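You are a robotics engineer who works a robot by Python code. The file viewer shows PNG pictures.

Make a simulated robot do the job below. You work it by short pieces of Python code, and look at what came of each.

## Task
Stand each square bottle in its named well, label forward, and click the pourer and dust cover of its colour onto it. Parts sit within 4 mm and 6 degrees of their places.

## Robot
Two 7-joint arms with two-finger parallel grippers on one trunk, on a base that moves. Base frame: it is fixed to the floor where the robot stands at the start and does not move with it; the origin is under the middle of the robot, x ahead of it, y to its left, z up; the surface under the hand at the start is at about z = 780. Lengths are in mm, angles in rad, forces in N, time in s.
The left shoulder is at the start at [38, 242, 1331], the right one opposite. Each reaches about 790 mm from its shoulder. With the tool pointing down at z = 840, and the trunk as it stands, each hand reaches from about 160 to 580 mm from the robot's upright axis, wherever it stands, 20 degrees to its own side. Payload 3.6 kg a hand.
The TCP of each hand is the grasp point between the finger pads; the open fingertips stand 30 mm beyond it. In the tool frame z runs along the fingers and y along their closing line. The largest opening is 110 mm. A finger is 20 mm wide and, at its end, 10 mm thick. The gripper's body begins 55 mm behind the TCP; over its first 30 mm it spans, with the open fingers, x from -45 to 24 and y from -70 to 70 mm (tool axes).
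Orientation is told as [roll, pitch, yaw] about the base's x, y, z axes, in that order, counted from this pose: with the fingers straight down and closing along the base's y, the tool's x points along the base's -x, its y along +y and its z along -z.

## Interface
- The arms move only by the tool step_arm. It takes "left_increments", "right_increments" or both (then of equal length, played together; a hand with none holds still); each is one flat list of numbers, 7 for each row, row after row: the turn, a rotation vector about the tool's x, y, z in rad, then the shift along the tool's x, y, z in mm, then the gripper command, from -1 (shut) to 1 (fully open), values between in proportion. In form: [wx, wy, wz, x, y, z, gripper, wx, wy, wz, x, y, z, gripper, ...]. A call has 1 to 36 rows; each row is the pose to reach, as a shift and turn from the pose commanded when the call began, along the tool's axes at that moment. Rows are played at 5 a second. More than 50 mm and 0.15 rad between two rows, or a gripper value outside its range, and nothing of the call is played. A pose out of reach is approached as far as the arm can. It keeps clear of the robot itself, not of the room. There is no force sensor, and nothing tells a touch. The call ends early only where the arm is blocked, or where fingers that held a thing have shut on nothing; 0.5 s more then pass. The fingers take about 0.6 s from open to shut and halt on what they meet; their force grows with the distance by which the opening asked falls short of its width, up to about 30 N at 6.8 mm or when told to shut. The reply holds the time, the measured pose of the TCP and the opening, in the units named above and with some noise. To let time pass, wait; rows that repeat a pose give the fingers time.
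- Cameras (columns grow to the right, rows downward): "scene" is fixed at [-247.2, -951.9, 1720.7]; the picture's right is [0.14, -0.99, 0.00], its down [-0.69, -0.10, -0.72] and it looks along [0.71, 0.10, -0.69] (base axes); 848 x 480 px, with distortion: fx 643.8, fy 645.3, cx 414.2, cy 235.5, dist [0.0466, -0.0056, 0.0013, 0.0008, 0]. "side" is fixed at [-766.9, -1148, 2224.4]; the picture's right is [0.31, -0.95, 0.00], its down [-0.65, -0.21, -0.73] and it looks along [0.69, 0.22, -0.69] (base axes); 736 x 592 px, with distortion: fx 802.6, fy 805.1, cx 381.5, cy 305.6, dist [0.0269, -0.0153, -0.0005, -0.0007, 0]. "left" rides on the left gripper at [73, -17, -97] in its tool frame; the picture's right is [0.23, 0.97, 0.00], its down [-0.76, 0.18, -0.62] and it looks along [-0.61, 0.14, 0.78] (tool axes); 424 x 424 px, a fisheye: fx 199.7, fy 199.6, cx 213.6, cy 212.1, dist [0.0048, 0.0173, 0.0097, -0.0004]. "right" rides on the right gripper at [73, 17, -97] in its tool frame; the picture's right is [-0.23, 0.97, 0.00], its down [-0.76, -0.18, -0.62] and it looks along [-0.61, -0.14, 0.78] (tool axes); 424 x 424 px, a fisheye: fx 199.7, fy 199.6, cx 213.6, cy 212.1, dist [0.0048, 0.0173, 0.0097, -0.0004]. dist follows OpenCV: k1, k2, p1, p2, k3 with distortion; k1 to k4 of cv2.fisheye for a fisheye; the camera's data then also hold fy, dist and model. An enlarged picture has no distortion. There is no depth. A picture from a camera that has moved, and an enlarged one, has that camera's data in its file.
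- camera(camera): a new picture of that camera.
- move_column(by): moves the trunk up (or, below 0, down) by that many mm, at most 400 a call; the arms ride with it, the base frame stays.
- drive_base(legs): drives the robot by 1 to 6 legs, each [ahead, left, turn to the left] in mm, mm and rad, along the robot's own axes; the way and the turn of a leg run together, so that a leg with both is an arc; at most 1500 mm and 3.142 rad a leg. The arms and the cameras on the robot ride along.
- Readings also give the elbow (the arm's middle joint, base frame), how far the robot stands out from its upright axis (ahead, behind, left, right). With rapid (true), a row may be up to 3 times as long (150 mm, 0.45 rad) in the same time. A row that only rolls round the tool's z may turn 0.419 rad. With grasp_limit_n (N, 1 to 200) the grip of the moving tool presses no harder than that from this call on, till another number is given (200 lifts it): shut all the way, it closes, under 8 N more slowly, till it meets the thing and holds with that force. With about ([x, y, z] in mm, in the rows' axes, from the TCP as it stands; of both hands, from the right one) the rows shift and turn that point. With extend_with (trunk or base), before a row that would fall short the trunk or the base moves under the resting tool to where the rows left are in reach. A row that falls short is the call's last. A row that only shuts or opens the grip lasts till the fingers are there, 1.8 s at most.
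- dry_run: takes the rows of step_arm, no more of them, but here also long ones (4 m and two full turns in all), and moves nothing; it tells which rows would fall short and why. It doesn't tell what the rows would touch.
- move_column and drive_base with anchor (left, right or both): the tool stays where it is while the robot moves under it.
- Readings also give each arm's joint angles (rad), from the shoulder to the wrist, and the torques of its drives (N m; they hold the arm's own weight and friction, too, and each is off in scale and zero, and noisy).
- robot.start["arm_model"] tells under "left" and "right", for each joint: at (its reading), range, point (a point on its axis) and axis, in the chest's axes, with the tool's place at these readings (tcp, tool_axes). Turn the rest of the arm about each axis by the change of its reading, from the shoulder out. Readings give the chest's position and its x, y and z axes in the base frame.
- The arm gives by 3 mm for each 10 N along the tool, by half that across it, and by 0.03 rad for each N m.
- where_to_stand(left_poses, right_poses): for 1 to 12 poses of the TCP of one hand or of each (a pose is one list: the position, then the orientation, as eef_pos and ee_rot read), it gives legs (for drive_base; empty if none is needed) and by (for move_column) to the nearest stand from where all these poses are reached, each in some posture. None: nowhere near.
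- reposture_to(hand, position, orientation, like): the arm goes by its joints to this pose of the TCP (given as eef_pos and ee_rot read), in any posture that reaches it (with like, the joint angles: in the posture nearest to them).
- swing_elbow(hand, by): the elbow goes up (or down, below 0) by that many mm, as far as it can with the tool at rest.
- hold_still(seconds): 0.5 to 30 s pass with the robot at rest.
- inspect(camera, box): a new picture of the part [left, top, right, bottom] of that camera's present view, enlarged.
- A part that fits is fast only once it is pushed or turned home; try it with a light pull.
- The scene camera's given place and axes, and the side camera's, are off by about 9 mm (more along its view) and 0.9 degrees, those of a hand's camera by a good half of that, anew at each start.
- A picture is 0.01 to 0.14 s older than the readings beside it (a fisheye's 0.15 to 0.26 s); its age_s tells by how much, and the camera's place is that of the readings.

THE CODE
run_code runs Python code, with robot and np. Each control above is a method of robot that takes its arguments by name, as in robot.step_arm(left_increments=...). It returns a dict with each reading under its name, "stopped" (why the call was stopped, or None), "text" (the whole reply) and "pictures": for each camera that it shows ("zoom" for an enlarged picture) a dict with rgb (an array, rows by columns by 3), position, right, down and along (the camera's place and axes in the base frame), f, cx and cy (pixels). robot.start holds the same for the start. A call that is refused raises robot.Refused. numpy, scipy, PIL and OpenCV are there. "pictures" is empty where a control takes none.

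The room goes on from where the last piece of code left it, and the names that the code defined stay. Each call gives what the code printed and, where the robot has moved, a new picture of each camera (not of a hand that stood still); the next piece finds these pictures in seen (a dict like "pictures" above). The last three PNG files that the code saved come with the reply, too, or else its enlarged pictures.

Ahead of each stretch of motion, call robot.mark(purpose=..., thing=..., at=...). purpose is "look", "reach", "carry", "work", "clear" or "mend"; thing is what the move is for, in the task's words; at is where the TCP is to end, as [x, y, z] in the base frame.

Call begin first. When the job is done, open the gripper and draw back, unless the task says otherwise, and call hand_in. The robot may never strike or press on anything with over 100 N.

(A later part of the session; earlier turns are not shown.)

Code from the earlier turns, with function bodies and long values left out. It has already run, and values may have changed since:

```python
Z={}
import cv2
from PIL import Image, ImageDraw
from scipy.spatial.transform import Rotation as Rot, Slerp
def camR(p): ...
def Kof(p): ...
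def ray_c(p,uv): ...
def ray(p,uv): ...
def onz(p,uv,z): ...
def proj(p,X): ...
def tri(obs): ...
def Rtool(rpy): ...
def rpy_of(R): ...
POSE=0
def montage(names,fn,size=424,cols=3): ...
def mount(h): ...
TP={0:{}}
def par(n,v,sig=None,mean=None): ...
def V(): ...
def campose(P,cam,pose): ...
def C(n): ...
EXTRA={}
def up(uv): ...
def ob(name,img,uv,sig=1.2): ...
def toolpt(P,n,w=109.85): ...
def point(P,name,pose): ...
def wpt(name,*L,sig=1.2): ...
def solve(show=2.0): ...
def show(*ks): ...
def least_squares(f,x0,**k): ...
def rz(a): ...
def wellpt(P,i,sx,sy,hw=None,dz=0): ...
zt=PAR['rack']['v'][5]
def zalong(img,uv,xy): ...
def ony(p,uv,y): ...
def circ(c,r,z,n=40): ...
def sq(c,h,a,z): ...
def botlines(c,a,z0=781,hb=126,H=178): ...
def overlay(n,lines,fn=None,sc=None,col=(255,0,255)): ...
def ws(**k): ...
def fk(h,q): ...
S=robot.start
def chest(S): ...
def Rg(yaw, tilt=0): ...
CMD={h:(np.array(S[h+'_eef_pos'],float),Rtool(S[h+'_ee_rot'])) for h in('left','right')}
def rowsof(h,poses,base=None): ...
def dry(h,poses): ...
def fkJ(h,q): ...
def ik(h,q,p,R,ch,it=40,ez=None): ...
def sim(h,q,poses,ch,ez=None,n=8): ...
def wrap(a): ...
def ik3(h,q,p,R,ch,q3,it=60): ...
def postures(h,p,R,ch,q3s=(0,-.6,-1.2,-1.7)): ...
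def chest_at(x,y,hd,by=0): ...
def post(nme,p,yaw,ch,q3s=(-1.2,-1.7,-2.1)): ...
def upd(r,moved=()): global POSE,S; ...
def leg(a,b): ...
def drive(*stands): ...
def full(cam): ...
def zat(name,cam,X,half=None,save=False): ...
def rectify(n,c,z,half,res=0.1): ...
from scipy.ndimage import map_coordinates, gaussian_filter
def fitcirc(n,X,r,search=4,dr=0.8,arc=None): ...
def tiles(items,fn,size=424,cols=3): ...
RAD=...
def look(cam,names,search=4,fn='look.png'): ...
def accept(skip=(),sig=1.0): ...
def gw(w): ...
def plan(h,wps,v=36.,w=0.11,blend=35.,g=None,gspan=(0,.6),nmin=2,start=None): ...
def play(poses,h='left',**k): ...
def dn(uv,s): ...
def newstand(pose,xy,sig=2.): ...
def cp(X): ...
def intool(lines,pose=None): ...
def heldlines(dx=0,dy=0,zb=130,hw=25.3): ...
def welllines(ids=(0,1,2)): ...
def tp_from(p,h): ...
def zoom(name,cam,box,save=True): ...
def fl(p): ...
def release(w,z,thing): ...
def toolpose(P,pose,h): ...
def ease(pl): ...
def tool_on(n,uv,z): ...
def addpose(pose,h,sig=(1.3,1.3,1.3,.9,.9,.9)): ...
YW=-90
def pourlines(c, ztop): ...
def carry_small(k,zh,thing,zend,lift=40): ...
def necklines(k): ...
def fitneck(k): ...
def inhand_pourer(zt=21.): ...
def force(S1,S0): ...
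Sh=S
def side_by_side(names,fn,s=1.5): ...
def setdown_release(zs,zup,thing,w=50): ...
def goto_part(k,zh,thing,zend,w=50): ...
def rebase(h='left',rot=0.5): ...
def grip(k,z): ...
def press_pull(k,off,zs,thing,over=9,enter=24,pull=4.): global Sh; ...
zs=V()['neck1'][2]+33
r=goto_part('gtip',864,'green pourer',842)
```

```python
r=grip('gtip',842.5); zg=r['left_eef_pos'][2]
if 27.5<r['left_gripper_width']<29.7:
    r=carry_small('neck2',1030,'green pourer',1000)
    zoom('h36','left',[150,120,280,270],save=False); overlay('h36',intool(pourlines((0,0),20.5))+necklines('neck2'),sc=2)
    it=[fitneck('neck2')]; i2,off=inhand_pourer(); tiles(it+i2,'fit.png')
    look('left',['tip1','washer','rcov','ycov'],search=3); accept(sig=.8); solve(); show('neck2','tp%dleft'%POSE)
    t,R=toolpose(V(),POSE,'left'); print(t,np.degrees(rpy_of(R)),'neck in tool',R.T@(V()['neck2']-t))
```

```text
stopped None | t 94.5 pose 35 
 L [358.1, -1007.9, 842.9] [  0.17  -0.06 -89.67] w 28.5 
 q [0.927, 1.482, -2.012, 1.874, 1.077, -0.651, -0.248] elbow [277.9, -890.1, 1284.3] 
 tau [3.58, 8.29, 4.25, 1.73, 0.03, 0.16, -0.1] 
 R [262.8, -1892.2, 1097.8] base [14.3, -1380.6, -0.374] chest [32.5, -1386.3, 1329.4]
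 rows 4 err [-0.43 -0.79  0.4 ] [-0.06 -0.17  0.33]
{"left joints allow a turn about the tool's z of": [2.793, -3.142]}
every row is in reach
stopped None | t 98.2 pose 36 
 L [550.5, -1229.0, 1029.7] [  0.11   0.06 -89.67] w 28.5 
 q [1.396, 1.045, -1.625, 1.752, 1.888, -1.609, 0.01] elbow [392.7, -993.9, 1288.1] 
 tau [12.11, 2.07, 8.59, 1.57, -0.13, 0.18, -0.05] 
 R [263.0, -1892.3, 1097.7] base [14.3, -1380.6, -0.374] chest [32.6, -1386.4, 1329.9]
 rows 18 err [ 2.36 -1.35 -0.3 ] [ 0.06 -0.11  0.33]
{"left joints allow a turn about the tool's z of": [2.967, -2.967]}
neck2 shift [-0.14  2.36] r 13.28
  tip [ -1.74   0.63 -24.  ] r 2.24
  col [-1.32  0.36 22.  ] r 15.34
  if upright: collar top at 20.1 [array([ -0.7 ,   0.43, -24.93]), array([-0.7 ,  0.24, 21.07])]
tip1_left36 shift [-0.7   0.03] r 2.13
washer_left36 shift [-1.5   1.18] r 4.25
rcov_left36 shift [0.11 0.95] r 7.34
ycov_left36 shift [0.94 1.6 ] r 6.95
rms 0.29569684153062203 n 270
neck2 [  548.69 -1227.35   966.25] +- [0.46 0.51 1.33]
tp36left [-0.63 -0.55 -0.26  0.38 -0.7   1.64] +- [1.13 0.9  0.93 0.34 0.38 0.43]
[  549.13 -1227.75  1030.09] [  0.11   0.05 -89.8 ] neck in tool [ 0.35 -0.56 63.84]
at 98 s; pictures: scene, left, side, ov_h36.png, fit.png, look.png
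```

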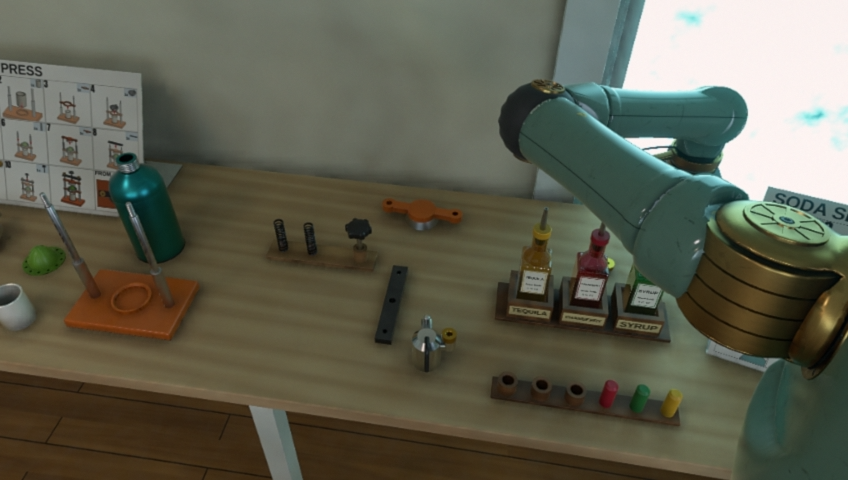

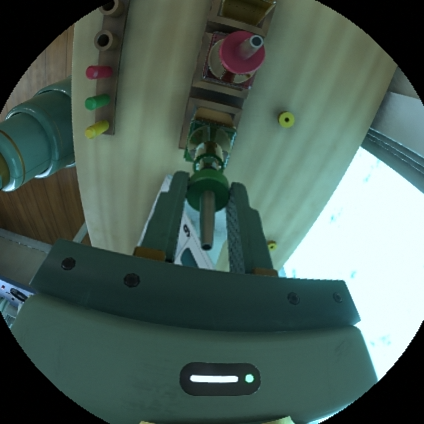

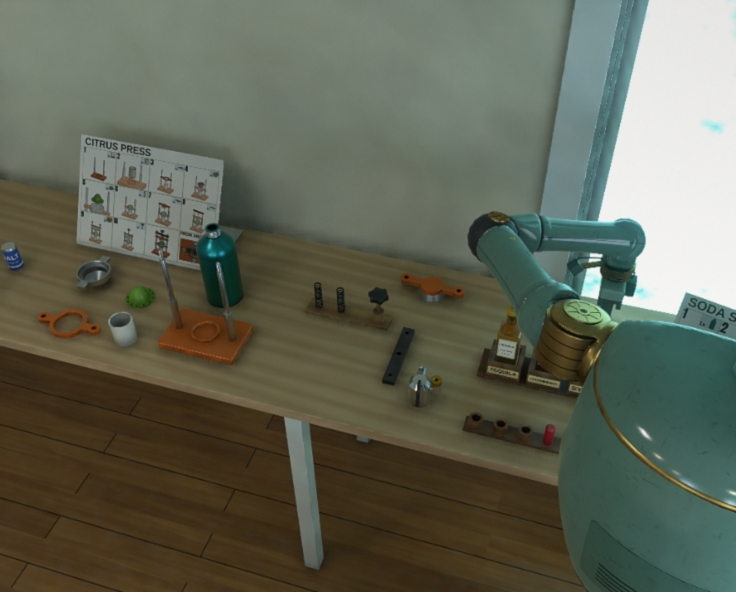

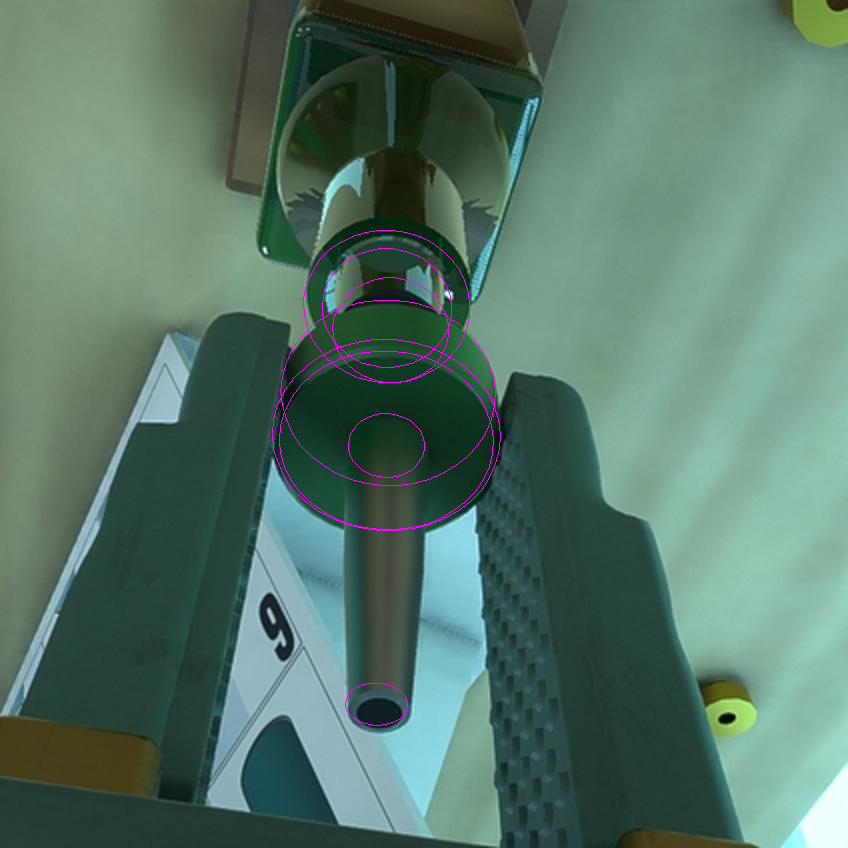

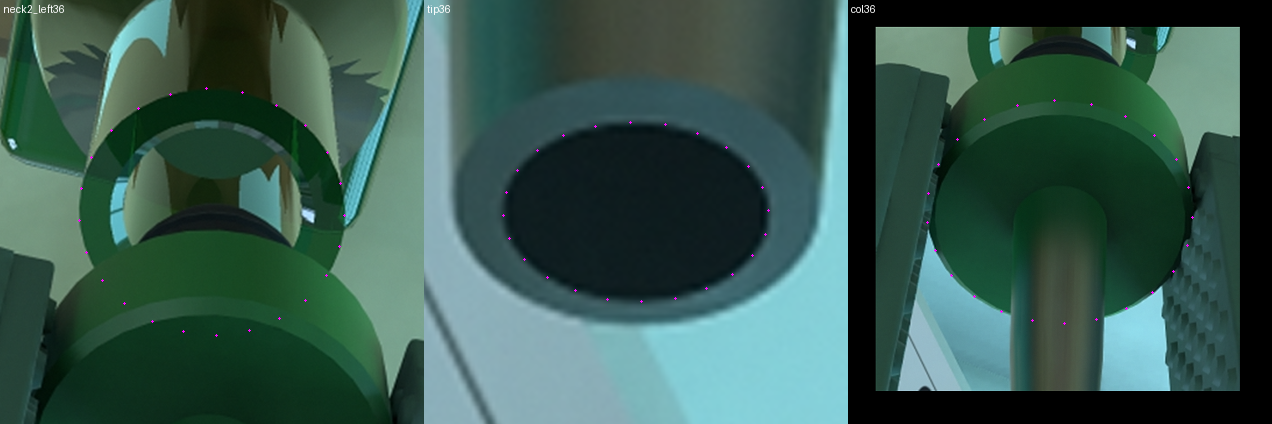

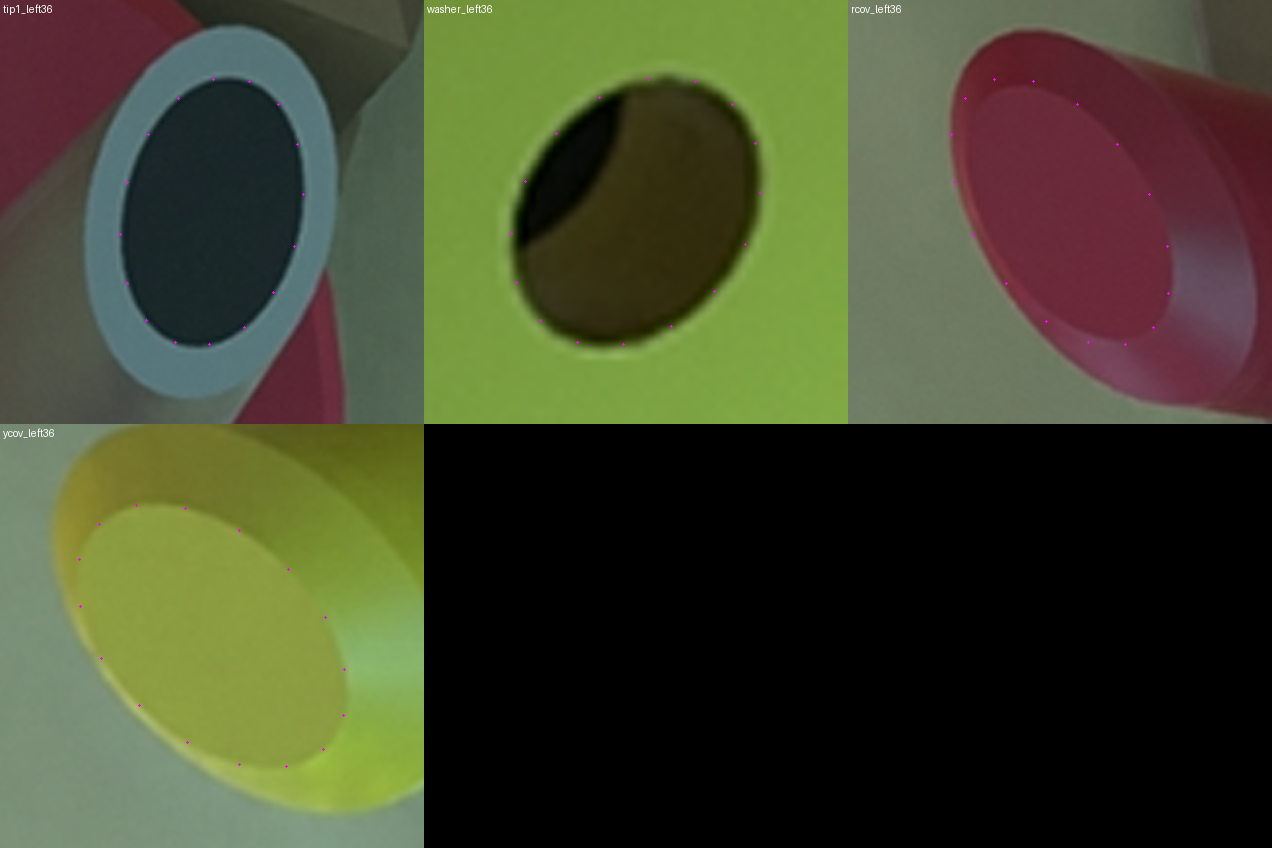

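```python
zs=V()['neck2'][2]+32.2
ok=press_pull('neck2',(-0.8,.25),zs,'green pourer')
```

```text
stopped None | t 100.2 pose 37 
 L [548.4, -1228.0, 997.3] [  0.29  -0.17 -89.73] w 28.5 
 q [1.321, 1.023, -1.625, 1.707, 1.813, -1.527, -0.035] elbow [393.7, -993.8, 1272.9] 
 tau [5.55, 2.86, 3.18, -0.11, -0.39, 0.18, -0.09] 
 R [261.5, -1894.6, 1097.7] base [14.2, -1380.6, -0.372] chest [29.8, -1385.0, 1330.3]
 rows 9 err [-0.04 -1.45  7.85] [-0.17 -0.29  0.28]
{"left joints allow a turn about the tool's z of": [2.967, -2.967]}
seat z 998.4533586679117 force [  1.36   2.15 -16.94]
stopped None | t 101.3 pose 38 
 L [548.6, -1226.3, 1002.8] [  0.23  -0.17 -89.73] w 28.5 
 q [1.33, 1.033, -1.623, 1.719, 1.822, -1.538, -0.03] elbow [393.6, -992.6, 1278.7] 
 tau [13.49, 2.66, 8.9, 1.02, -0.1, -0.27, -0.05] 
 R [263.7, -1893.2, 1096.8] base [14.3, -1380.6, -0.374] chest [33.4, -1385.9, 1329.8]
 rows 5 err [0.16 0.25 0.35] [-0.17 -0.23  0.28]
{"left joints allow a turn about the tool's z of": [2.967, -2.967]}
force [0.73 1.34 2.52]
at 101 s; pictures: scene, left, side, a.png, d1.png, d2.png
```

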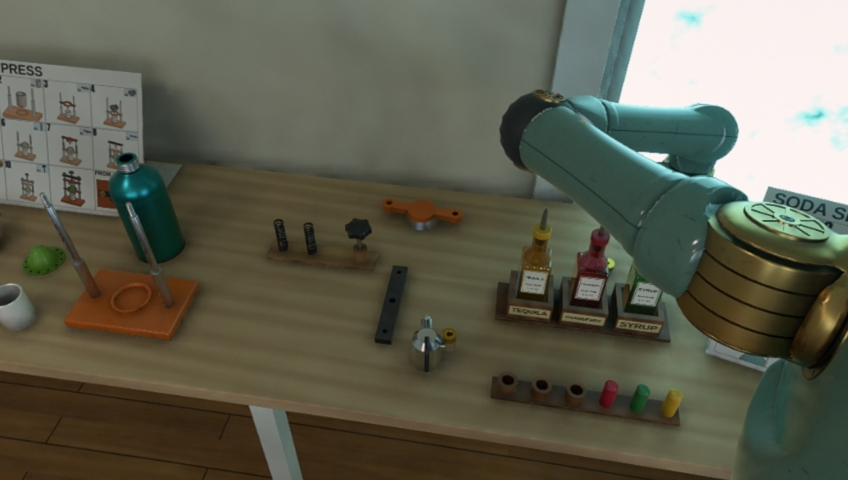

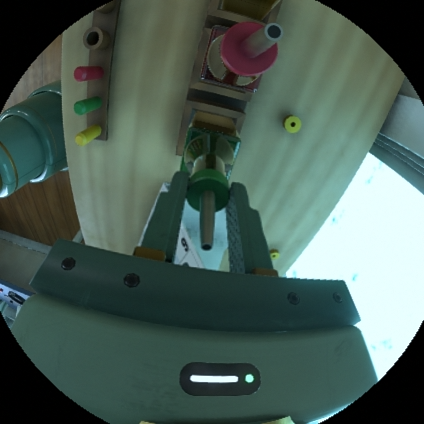

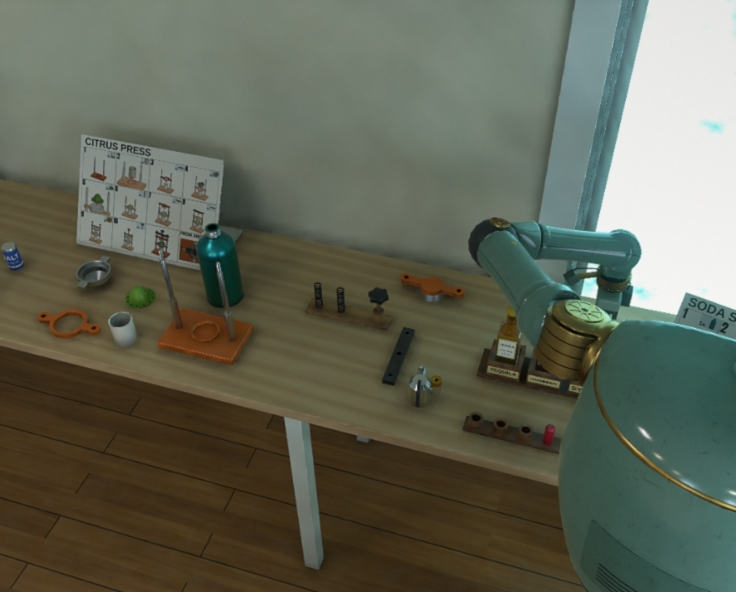

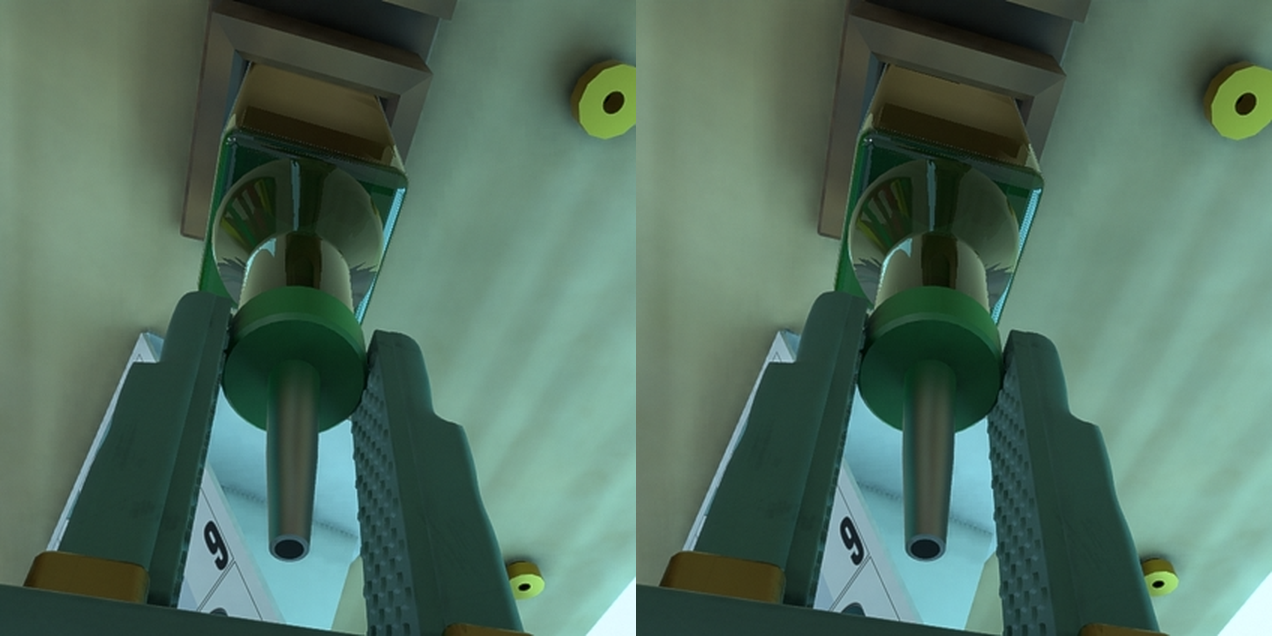

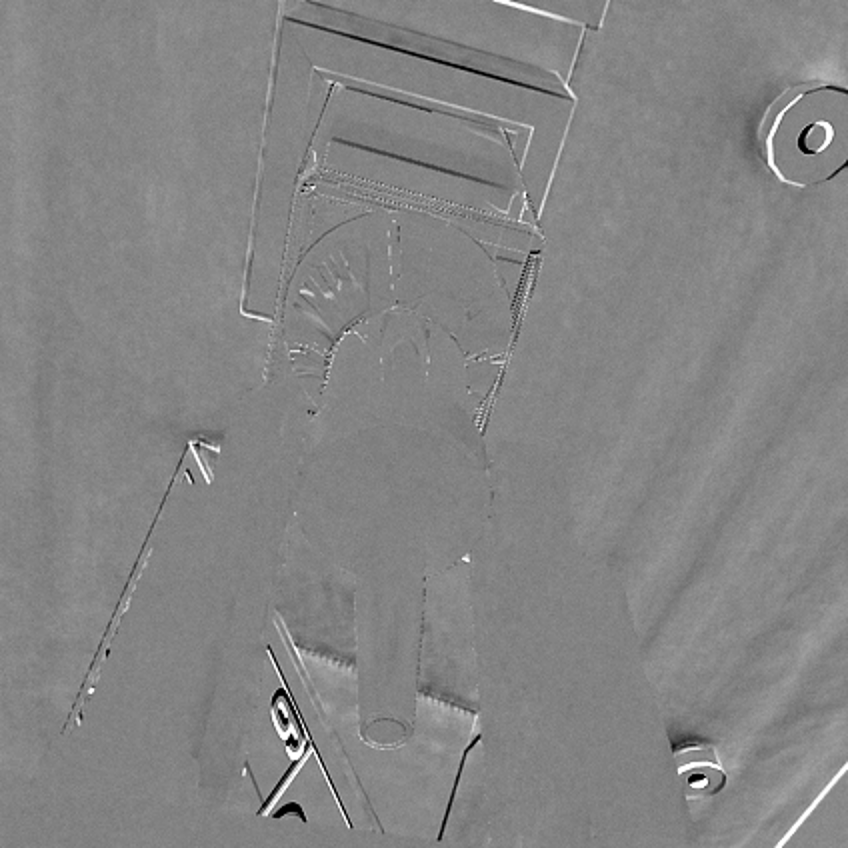

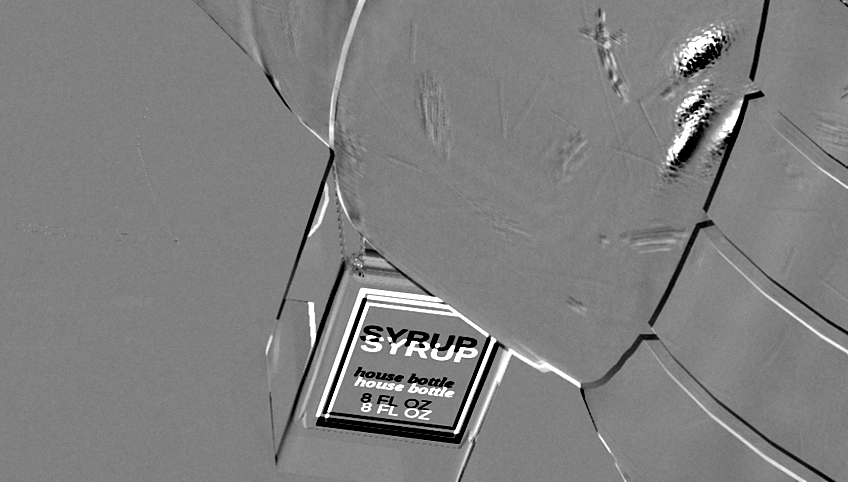

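```python
r=setdown_release(zs,1066,'green pourer',w=46)
par('tip2',V()['neck2']+[0,0,57],30); RAD['tip2']=2.2
look('left',['tip2','tip1','washer','gcov','ycov'],search=3); accept(sig=.8)
r=goto_part('gcov',878,'green dust cover',838,w=46)
look('left',['gcov','rcov'],search=3,fn='look2.png'); accept(sig=1.2); solve(); show('tip2','tip1','gcov'); print(toolpose(V(),POSE,'left')[0])
```

```text
stopped None | t 103.5 pose 39 
 L [548.0, -1226.8, 1067.0] [  0.11  -0.11 -89.73] w 46.0 
 q [1.459, 1.073, -1.593, 1.794, 1.979, -1.71, 0.054] elbow [391.8, -985.2, 1300.7] 
 tau [12.36, 0.99, 8.68, 0.85, 0.06, 0.02, -0.11] 
 R [263.6, -1893.2, 1096.7] base [14.3, -1380.6, -0.374] chest [33.3, -1385.9, 1329.8]
 rows 8 err [-0.44 -0.25  1.  ] [-0.11 -0.11  0.27]
{"left joints allow a turn about the tool's z of": [3.142, -2.967]}
tip2_left39 shift [-0.05  1.52] r 2.18
tip1_left39 shift [0.46 0.91] r 2.17
washer_left39 shift [0.86 0.57] r 4.29
gcov_left39 shift [0.67 0.61] r 7.01
ycov_left39 shift [0.58 0.49] r 7.02
every row is in reach
stopped None | t 106.4 pose 40 
 L [358.2, -1215.6, 878.6] [  0.11  -0.11 -89.73] w 46.0 
 q [0.988, 1.084, -1.848, 2.121, 1.15, -1.269, 0.44] elbow [356.4, -972.1, 1221.3] 
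 tau [7.39, 4.17, 5.68, 3.74, 0.01, 0.07, -0.02] 
 R [263.5, -1893.2, 1096.7] base [14.3, -1380.6, -0.374] chest [33.2, -1385.9, 1329.7]
 rows 13 err [ 0.03 -0.48  0.6 ] [-0.11 -0.11  0.27]
{"left joints allow a turn about the tool's z of": [3.665, -2.618]}
gcov_left40 shift [ 0.06 -1.16] r 7.01
rcov_left40 shift [ 0.11 -0.99] r 7.01
rms 0.29262226120450957 n 277
tip2 [  548.17 -1226.42  1023.29] +- [0.46 0.64 1.38]
tip1 [  549.19 -1131.7   1023.57] +- [0.41 0.44 1.26]
gcov [  358.22 -1215.18   839.55] +- [0.43 0.45 1.24]
[  357.92 -1215.01   877.56]
at 106 s; pictures: scene, left, side, look.png, look2.png
```

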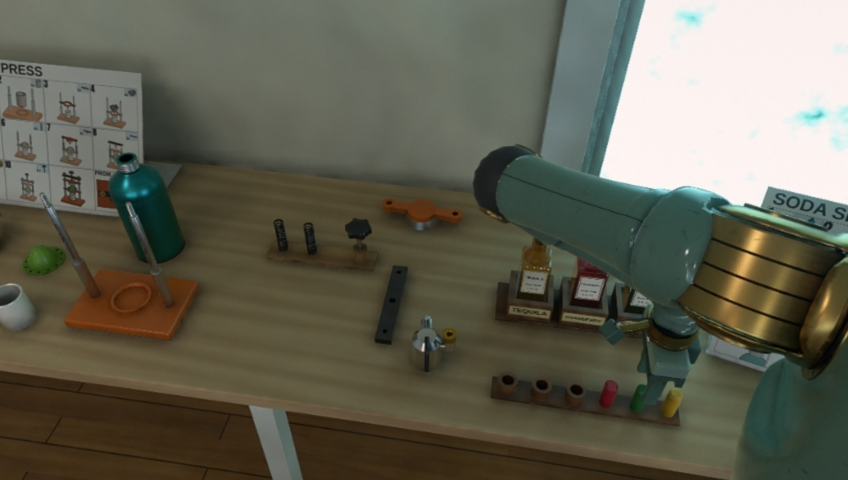

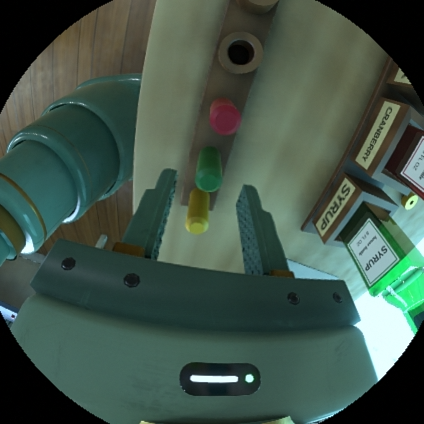

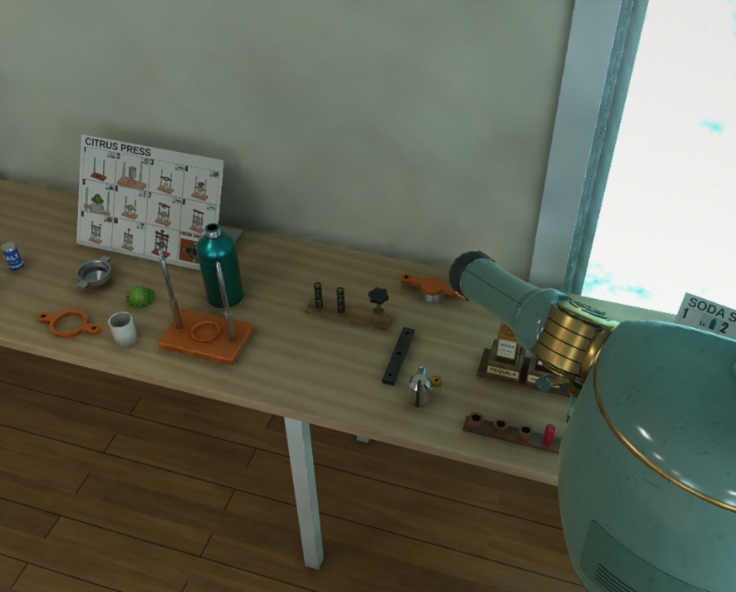

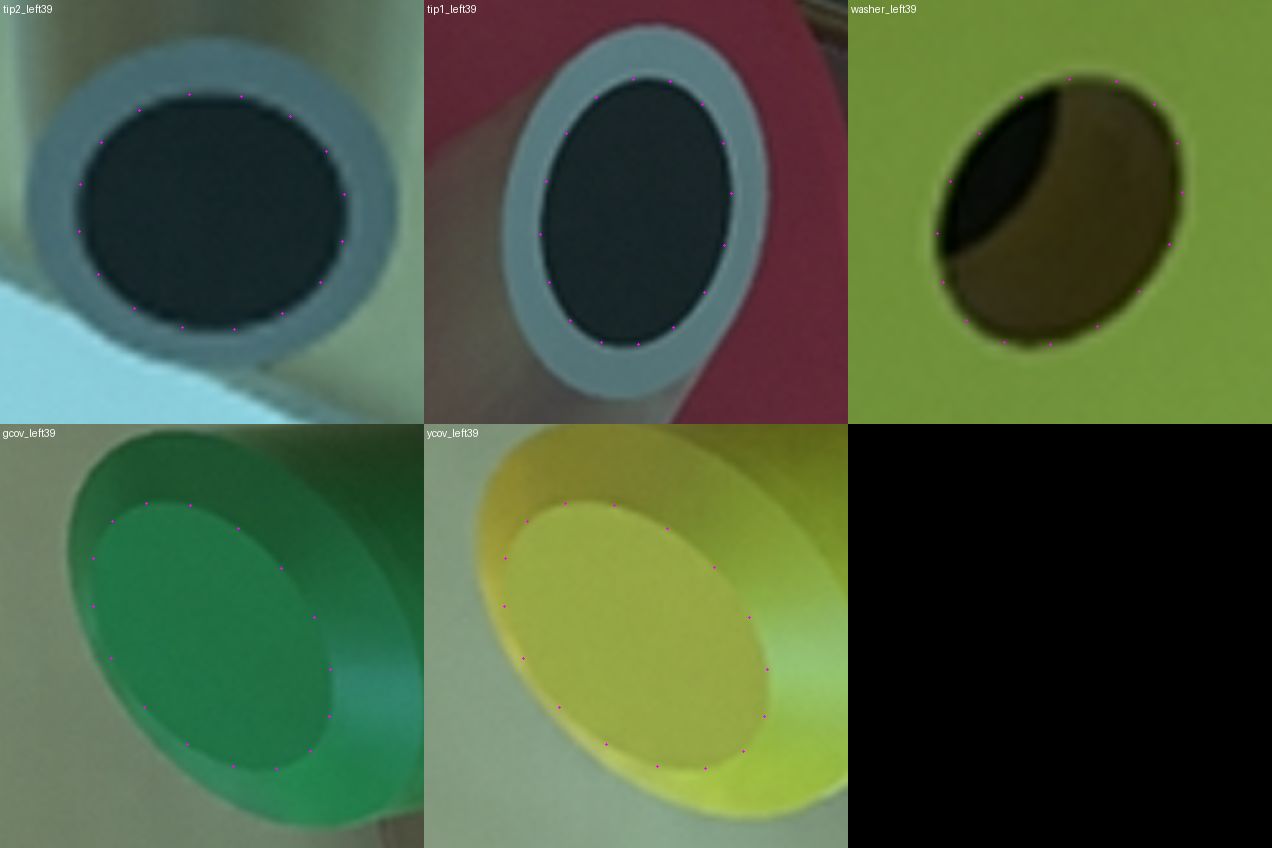

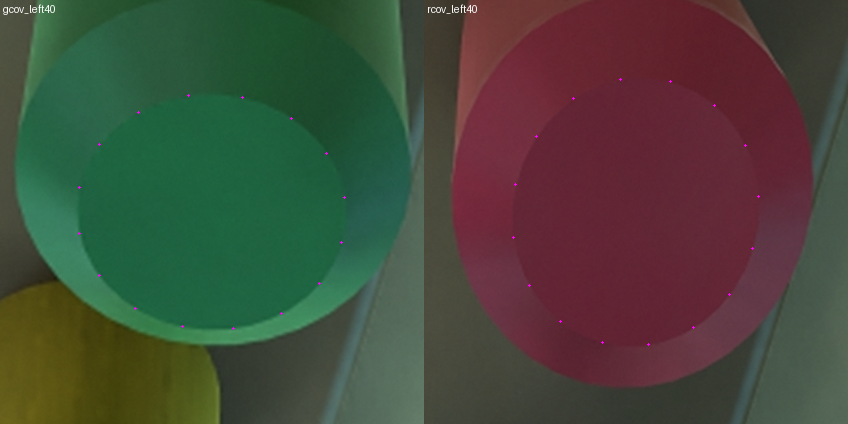

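```python
def coverlines(c,zt): return [circ(c,7,zt),circ(c,10.5,zt+4),circ(c,10.5,zt+52)]
def inhand_cover(zt):
    t,R=toolpose(V(),POSE,'left'); it=[]; out=[]
    for nme,z,rad,arc in(('ctop',zt,7,None),('cbot',zt+52,10.5,(25,180))):
        X=t+R@[0,0,z]; n=zat('%s%d'%(nme,POSE),'left',X,half=28); Xc,r,uv=fitcirc(n,X,rad,3,dr=.2,arc=arc); it.append((n,[circ(Xc,r,Xc[2],24)]))
        o=R.T@(Xc-t)
        if arc: o[0]+=(r-rad)
        out.append(o); print(' ',nme,o,'r',round(r,2))
    return it,out
def fitcollar(k):
    X=V()[k]-[0,0,46]; n=zat('collar%d'%POSE,'left',X,half=25); Xc,r,uv=fitcirc(n,X,15,2.5,dr=.2,arc=(0,200)); t,R=toolpose(V(),POSE,'left')
    print('  collar in tool',R.T@(Xc-t),'r',round(r,2),'vs tip',(Xc-X)[:2]); return (n,[circ(Xc,r,Xc[2],24)])
def cover_carry(kc,kt,thing,marks):
    global zt,offs
    r=grip(kc,836); zt=r['left_eef_pos'][2]-V()[kc][2]
    assert 18<r['left_gripper_width']<22
    r=carry_small(kt,1085,thing,1027,lift=52)
    look('left',marks,search=3); accept(sig=.8); solve(); show(kt,'tp%dleft'%POSE)
    it,offs=inhand_cover(zt); tiles(it+[fitcollar(kt)],'fit.png')
    X=V()[kt]; n='hc%d'%POSE; zoom(n,'left',[160,120,260,240],save=False); overlay(n,intool(coverlines((0,0),zt))+[circ(X,3,X[2]),circ(X,5,X[2]-45),circ(X,15,X[2]-46),circ(X,15,X[2]-57)],sc=2)
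    t,R=toolpose(V(),POSE,'left'); print(t,np.degrees(rpy_of(R)),'tip in tool',R.T@(X-t))
cover_carry('gcov','tip2','green dust cover',['tip1','washer','rcov','ycov'])
```

```text
stopped None | t 108.7 pose 41 
 L [358.8, -1217.2, 835.9] [ -0.06  -0.06 -90.13] w 20.5 
 q [0.911, 1.011, -1.854, 1.983, 1.075, -1.173, 0.398] elbow [354.0, -983.7, 1201.8] 
 tau [7.35, 4.47, 5.27, 3.78, -0.04, 0.11, -0.05] 
 R [263.6, -1893.2, 1096.7] base [14.3, -1380.6, -0.374] chest [33.2, -1385.9, 1329.6]
 rows 6 err [ 0.58 -2.02 -0.1 ] [-0.06  0.06 -0.13]
{"left joints allow a turn about the tool's z of": [3.665, -2.793]}
every row is in reach
stopped None | t 112.2 pose 42 
 L [548.4, -1226.7, 1086.0] [ -0.11  -0.06 -90.13] w 20.5 
 q [1.501, 1.077, -1.587, 1.805, 2.035, -1.766, 0.073] elbow [393.1, -983.7, 1309.7] 
 tau [12.05, 0.98, 8.74, 1.1, -0.1, 0.18, -0.08] 
 R [263.7, -1893.2, 1096.6] base [14.3, -1380.6, -0.374] chest [33.6, -1387.3, 1329.4]
 rows 17 err [ 0.23 -0.28  1.  ] [-0.06  0.11 -0.13]
{"left joints allow a turn about the tool's z of": [3.142, -2.967]}
tip1_left42 shift [ 0.31 -0.46] r 2.16
washer_left42 shift [-0.13 -0.83] r 4.28
rcov_left42 shift [-0.53 -0.32] r 7.63
ycov_left42 shift [-0.04 -0.15] r 6.99
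rms 0.29628862109742277 n 281
tip2 [  548.2  -1226.45  1023.27] +- [0.45 0.64 1.38]
tp42left [ 0.21 -0.74  0.94 -0.15  0.4  -0.07] +- [1.02 0.88 0.92 0.33 0.35 0.47]
  ctop [-0.29  0.14 -3.65] r 7.07
  cbot [ 0.53 -0.02 48.35] r 10.46
  collar in tool [  3.25  -0.55 108.12] r 15.2 vs tip [-0.43  2.57]
[  548.51 -1227.04  1085.39] [ -0.11  -0.05 -90.27] tip in tool [ 0.64 -0.19 62.12]
at 112 s; pictures: scene, left, side, look.png, fit.png, ov_hc42.png
```

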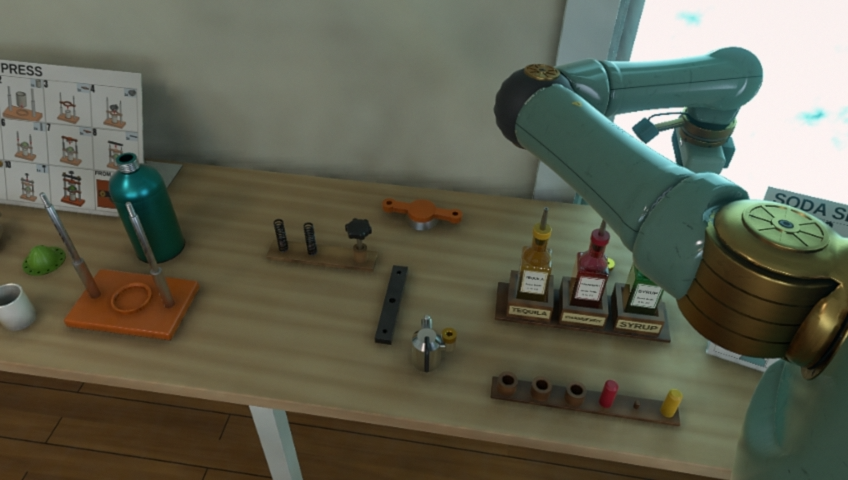

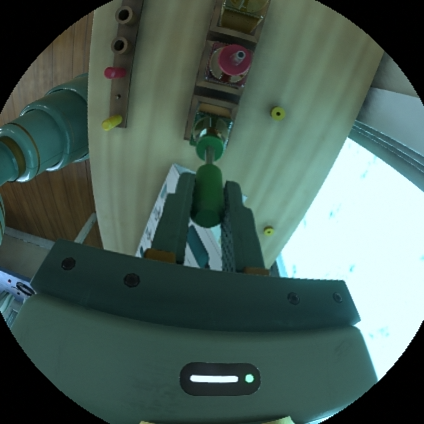

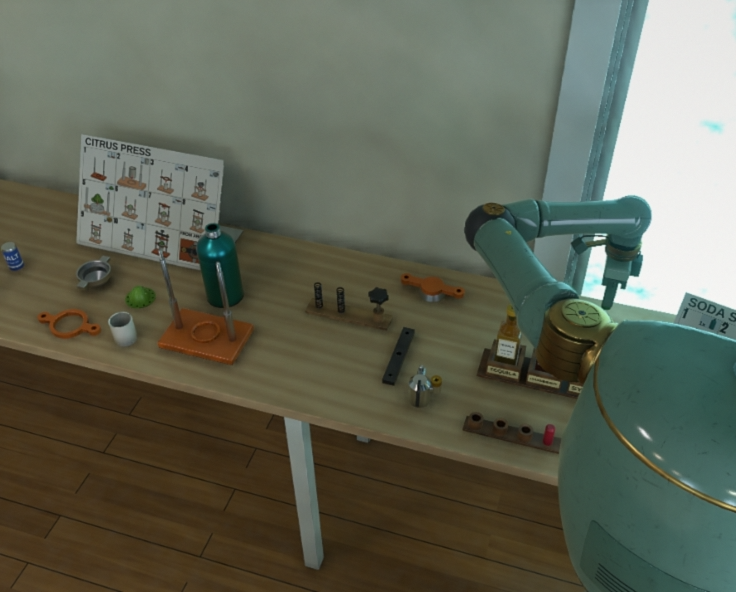

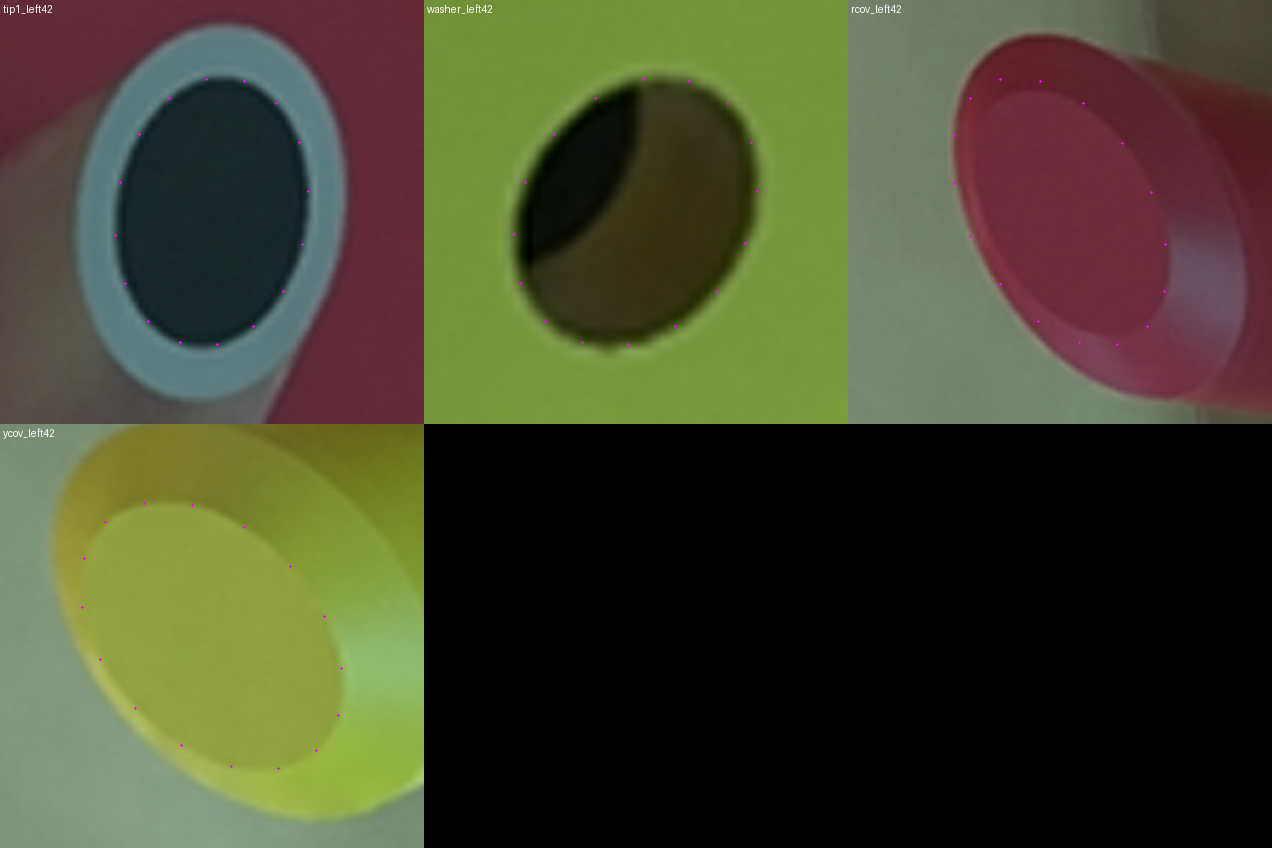

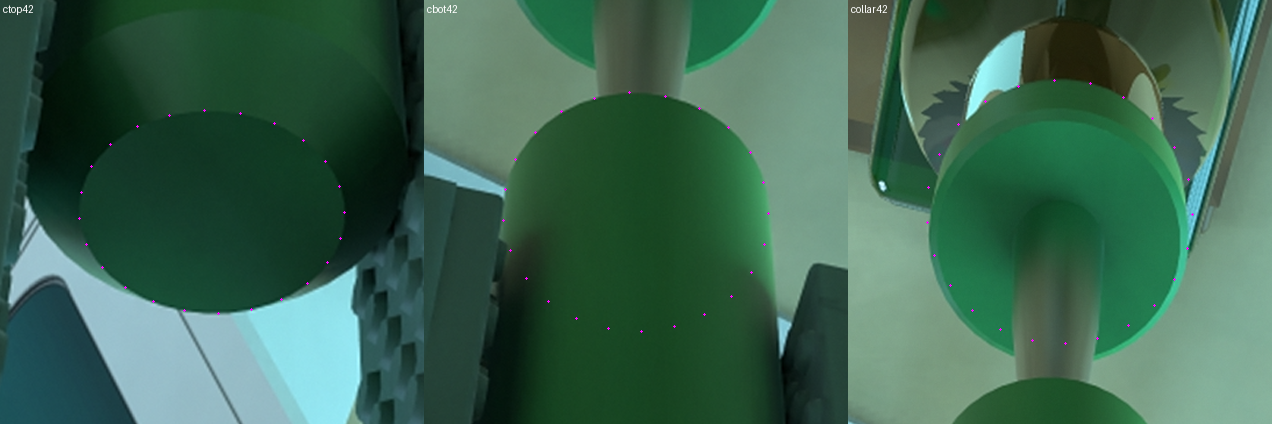

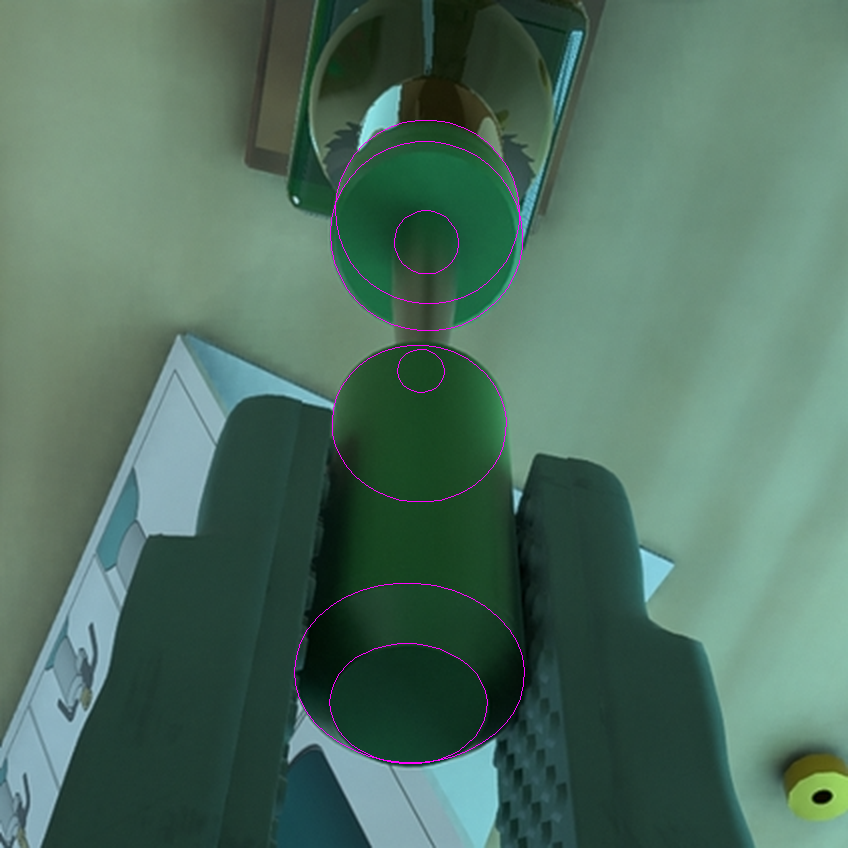

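```python
zs=V()['tip2'][2]-45+zt+52
ok=press_pull('tip2',(0.3,0),zs,'green dust cover',enter=42)
```

```text
stopped None | t 115.0 pose 43 
 L [547.6, -1227.1, 1029.2] [  0.29   0.   -89.67] w 20.5 
 q [1.395, 1.045, -1.63, 1.745, 1.885, -1.599, 0.0] elbow [395.1, -993.8, 1288.3] 
 tau [3.33, 0.43, 1.61, -0.14, -0.36, 0.46, -0.1] 
 R [261.6, -1893.7, 1097.4] base [14.2, -1380.6, -0.372] chest [30.1, -1386.1, 1330.4]
 rows 13 err [-0.6  -0.35 11.57] [ 0.   -0.29  0.33]
{"left joints allow a turn about the tool's z of": [2.967, -2.967]}
seat z 1026.6257299560912 force [  1.89  -0.46 -23.56]
NOT HOME
at 115 s; pictures: scene, left, side, a.png
```

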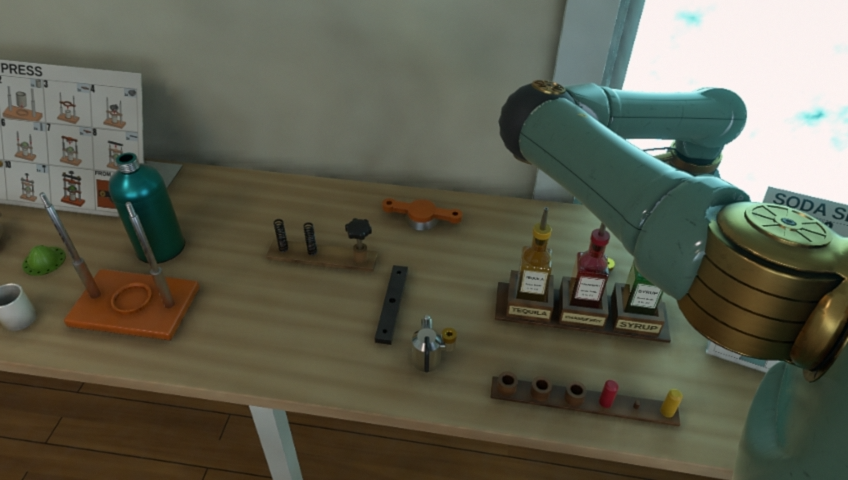

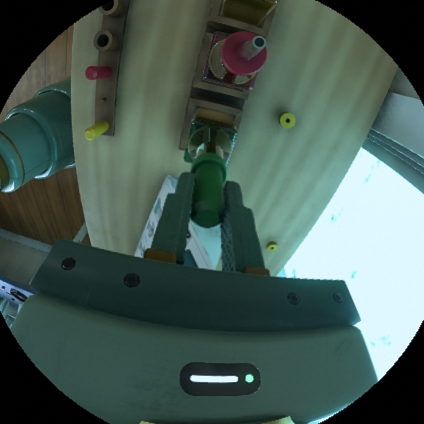

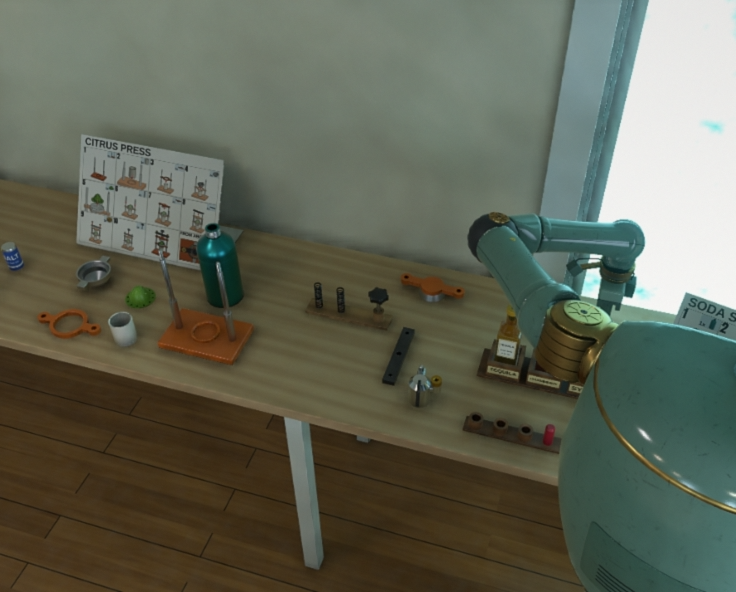

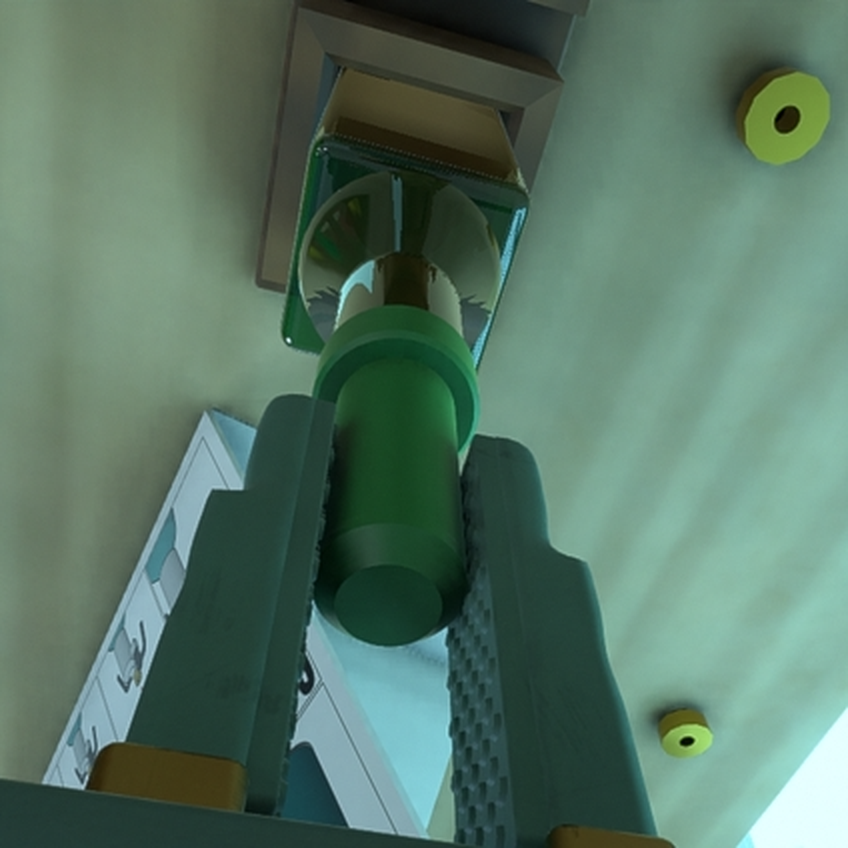

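```python
t,R=toolpose(V(),POSE,'left')
n=zat('gap','left',t+R@[5,0,50],half=24,save=True)
def axis_z(n,rad,z0,ax,arc,search=1.5):
    t,R=toolpose(V(),Z[n]['pose'],'left'); p=C(n); I=gaussian_filter(p['rgb'].astype(float),(1.2,1.2,0)); a=np.radians(np.linspace(*arc,50)); out=[]
    zz=np.arange(z0-6,z0+6,.1)
    for z in zz:
        s=[]
        for dr in(-.15,.15):
            uv=proj(p,t+np.c_[ax[0]+(rad+dr)*np.cos(a),ax[1]+(rad+dr)*np.sin(a),np.full(50,z)]@R.T); s.append(np.stack([map_coordinates(I[...,k],[uv[:,1],uv[:,0]],order=1) for k in range(3)],1))
        out.append(np.linalg.norm(s[0]-s[1],axis=1).mean())
    out=np.array(out); return [(round(zz[i],1),round(out[i],1)) for i in range(1,len(zz)-1) if out[i]>out[i-1] and out[i]>out[i+1] and out[i]>out.max()*.3]
print('cover bottom',axis_z(n,10.5,50,(0,0),(-50,25)));print('collar top',axis_z(n,14,50,(0,0),(-50,25)));print('collar bottom',axis_z(n,15,62,(0,0),(-50,25)))
it,o=inhand_cover(zt)
c=V()['ycov']; n=zat('ycs','scene',c-[0,-20,30],half=35)
overlay(n,[circ(c,7,c[2]),circ(c,10.5,c[2]-52),circ(c,10.5,c[2]-55)],sc=1.5)
```

```text
cover bottom [(np.float64(49.3), np.float64(9.6)), (np.float64(50.4), np.float64(5.4))]
collar top [(np.float64(49.6), np.float64(23.6)), (np.float64(53.2), np.float64(9.5))]
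collar bottom [(np.float64(61.9), np.float64(36.1))]
  ctop [-0.29  0.1  -3.64] r 7.07
  cbot [ 0.45 -0.06 48.35] r 10.54
at 115 s; pictures: gap.png, ov_ycs.png
```

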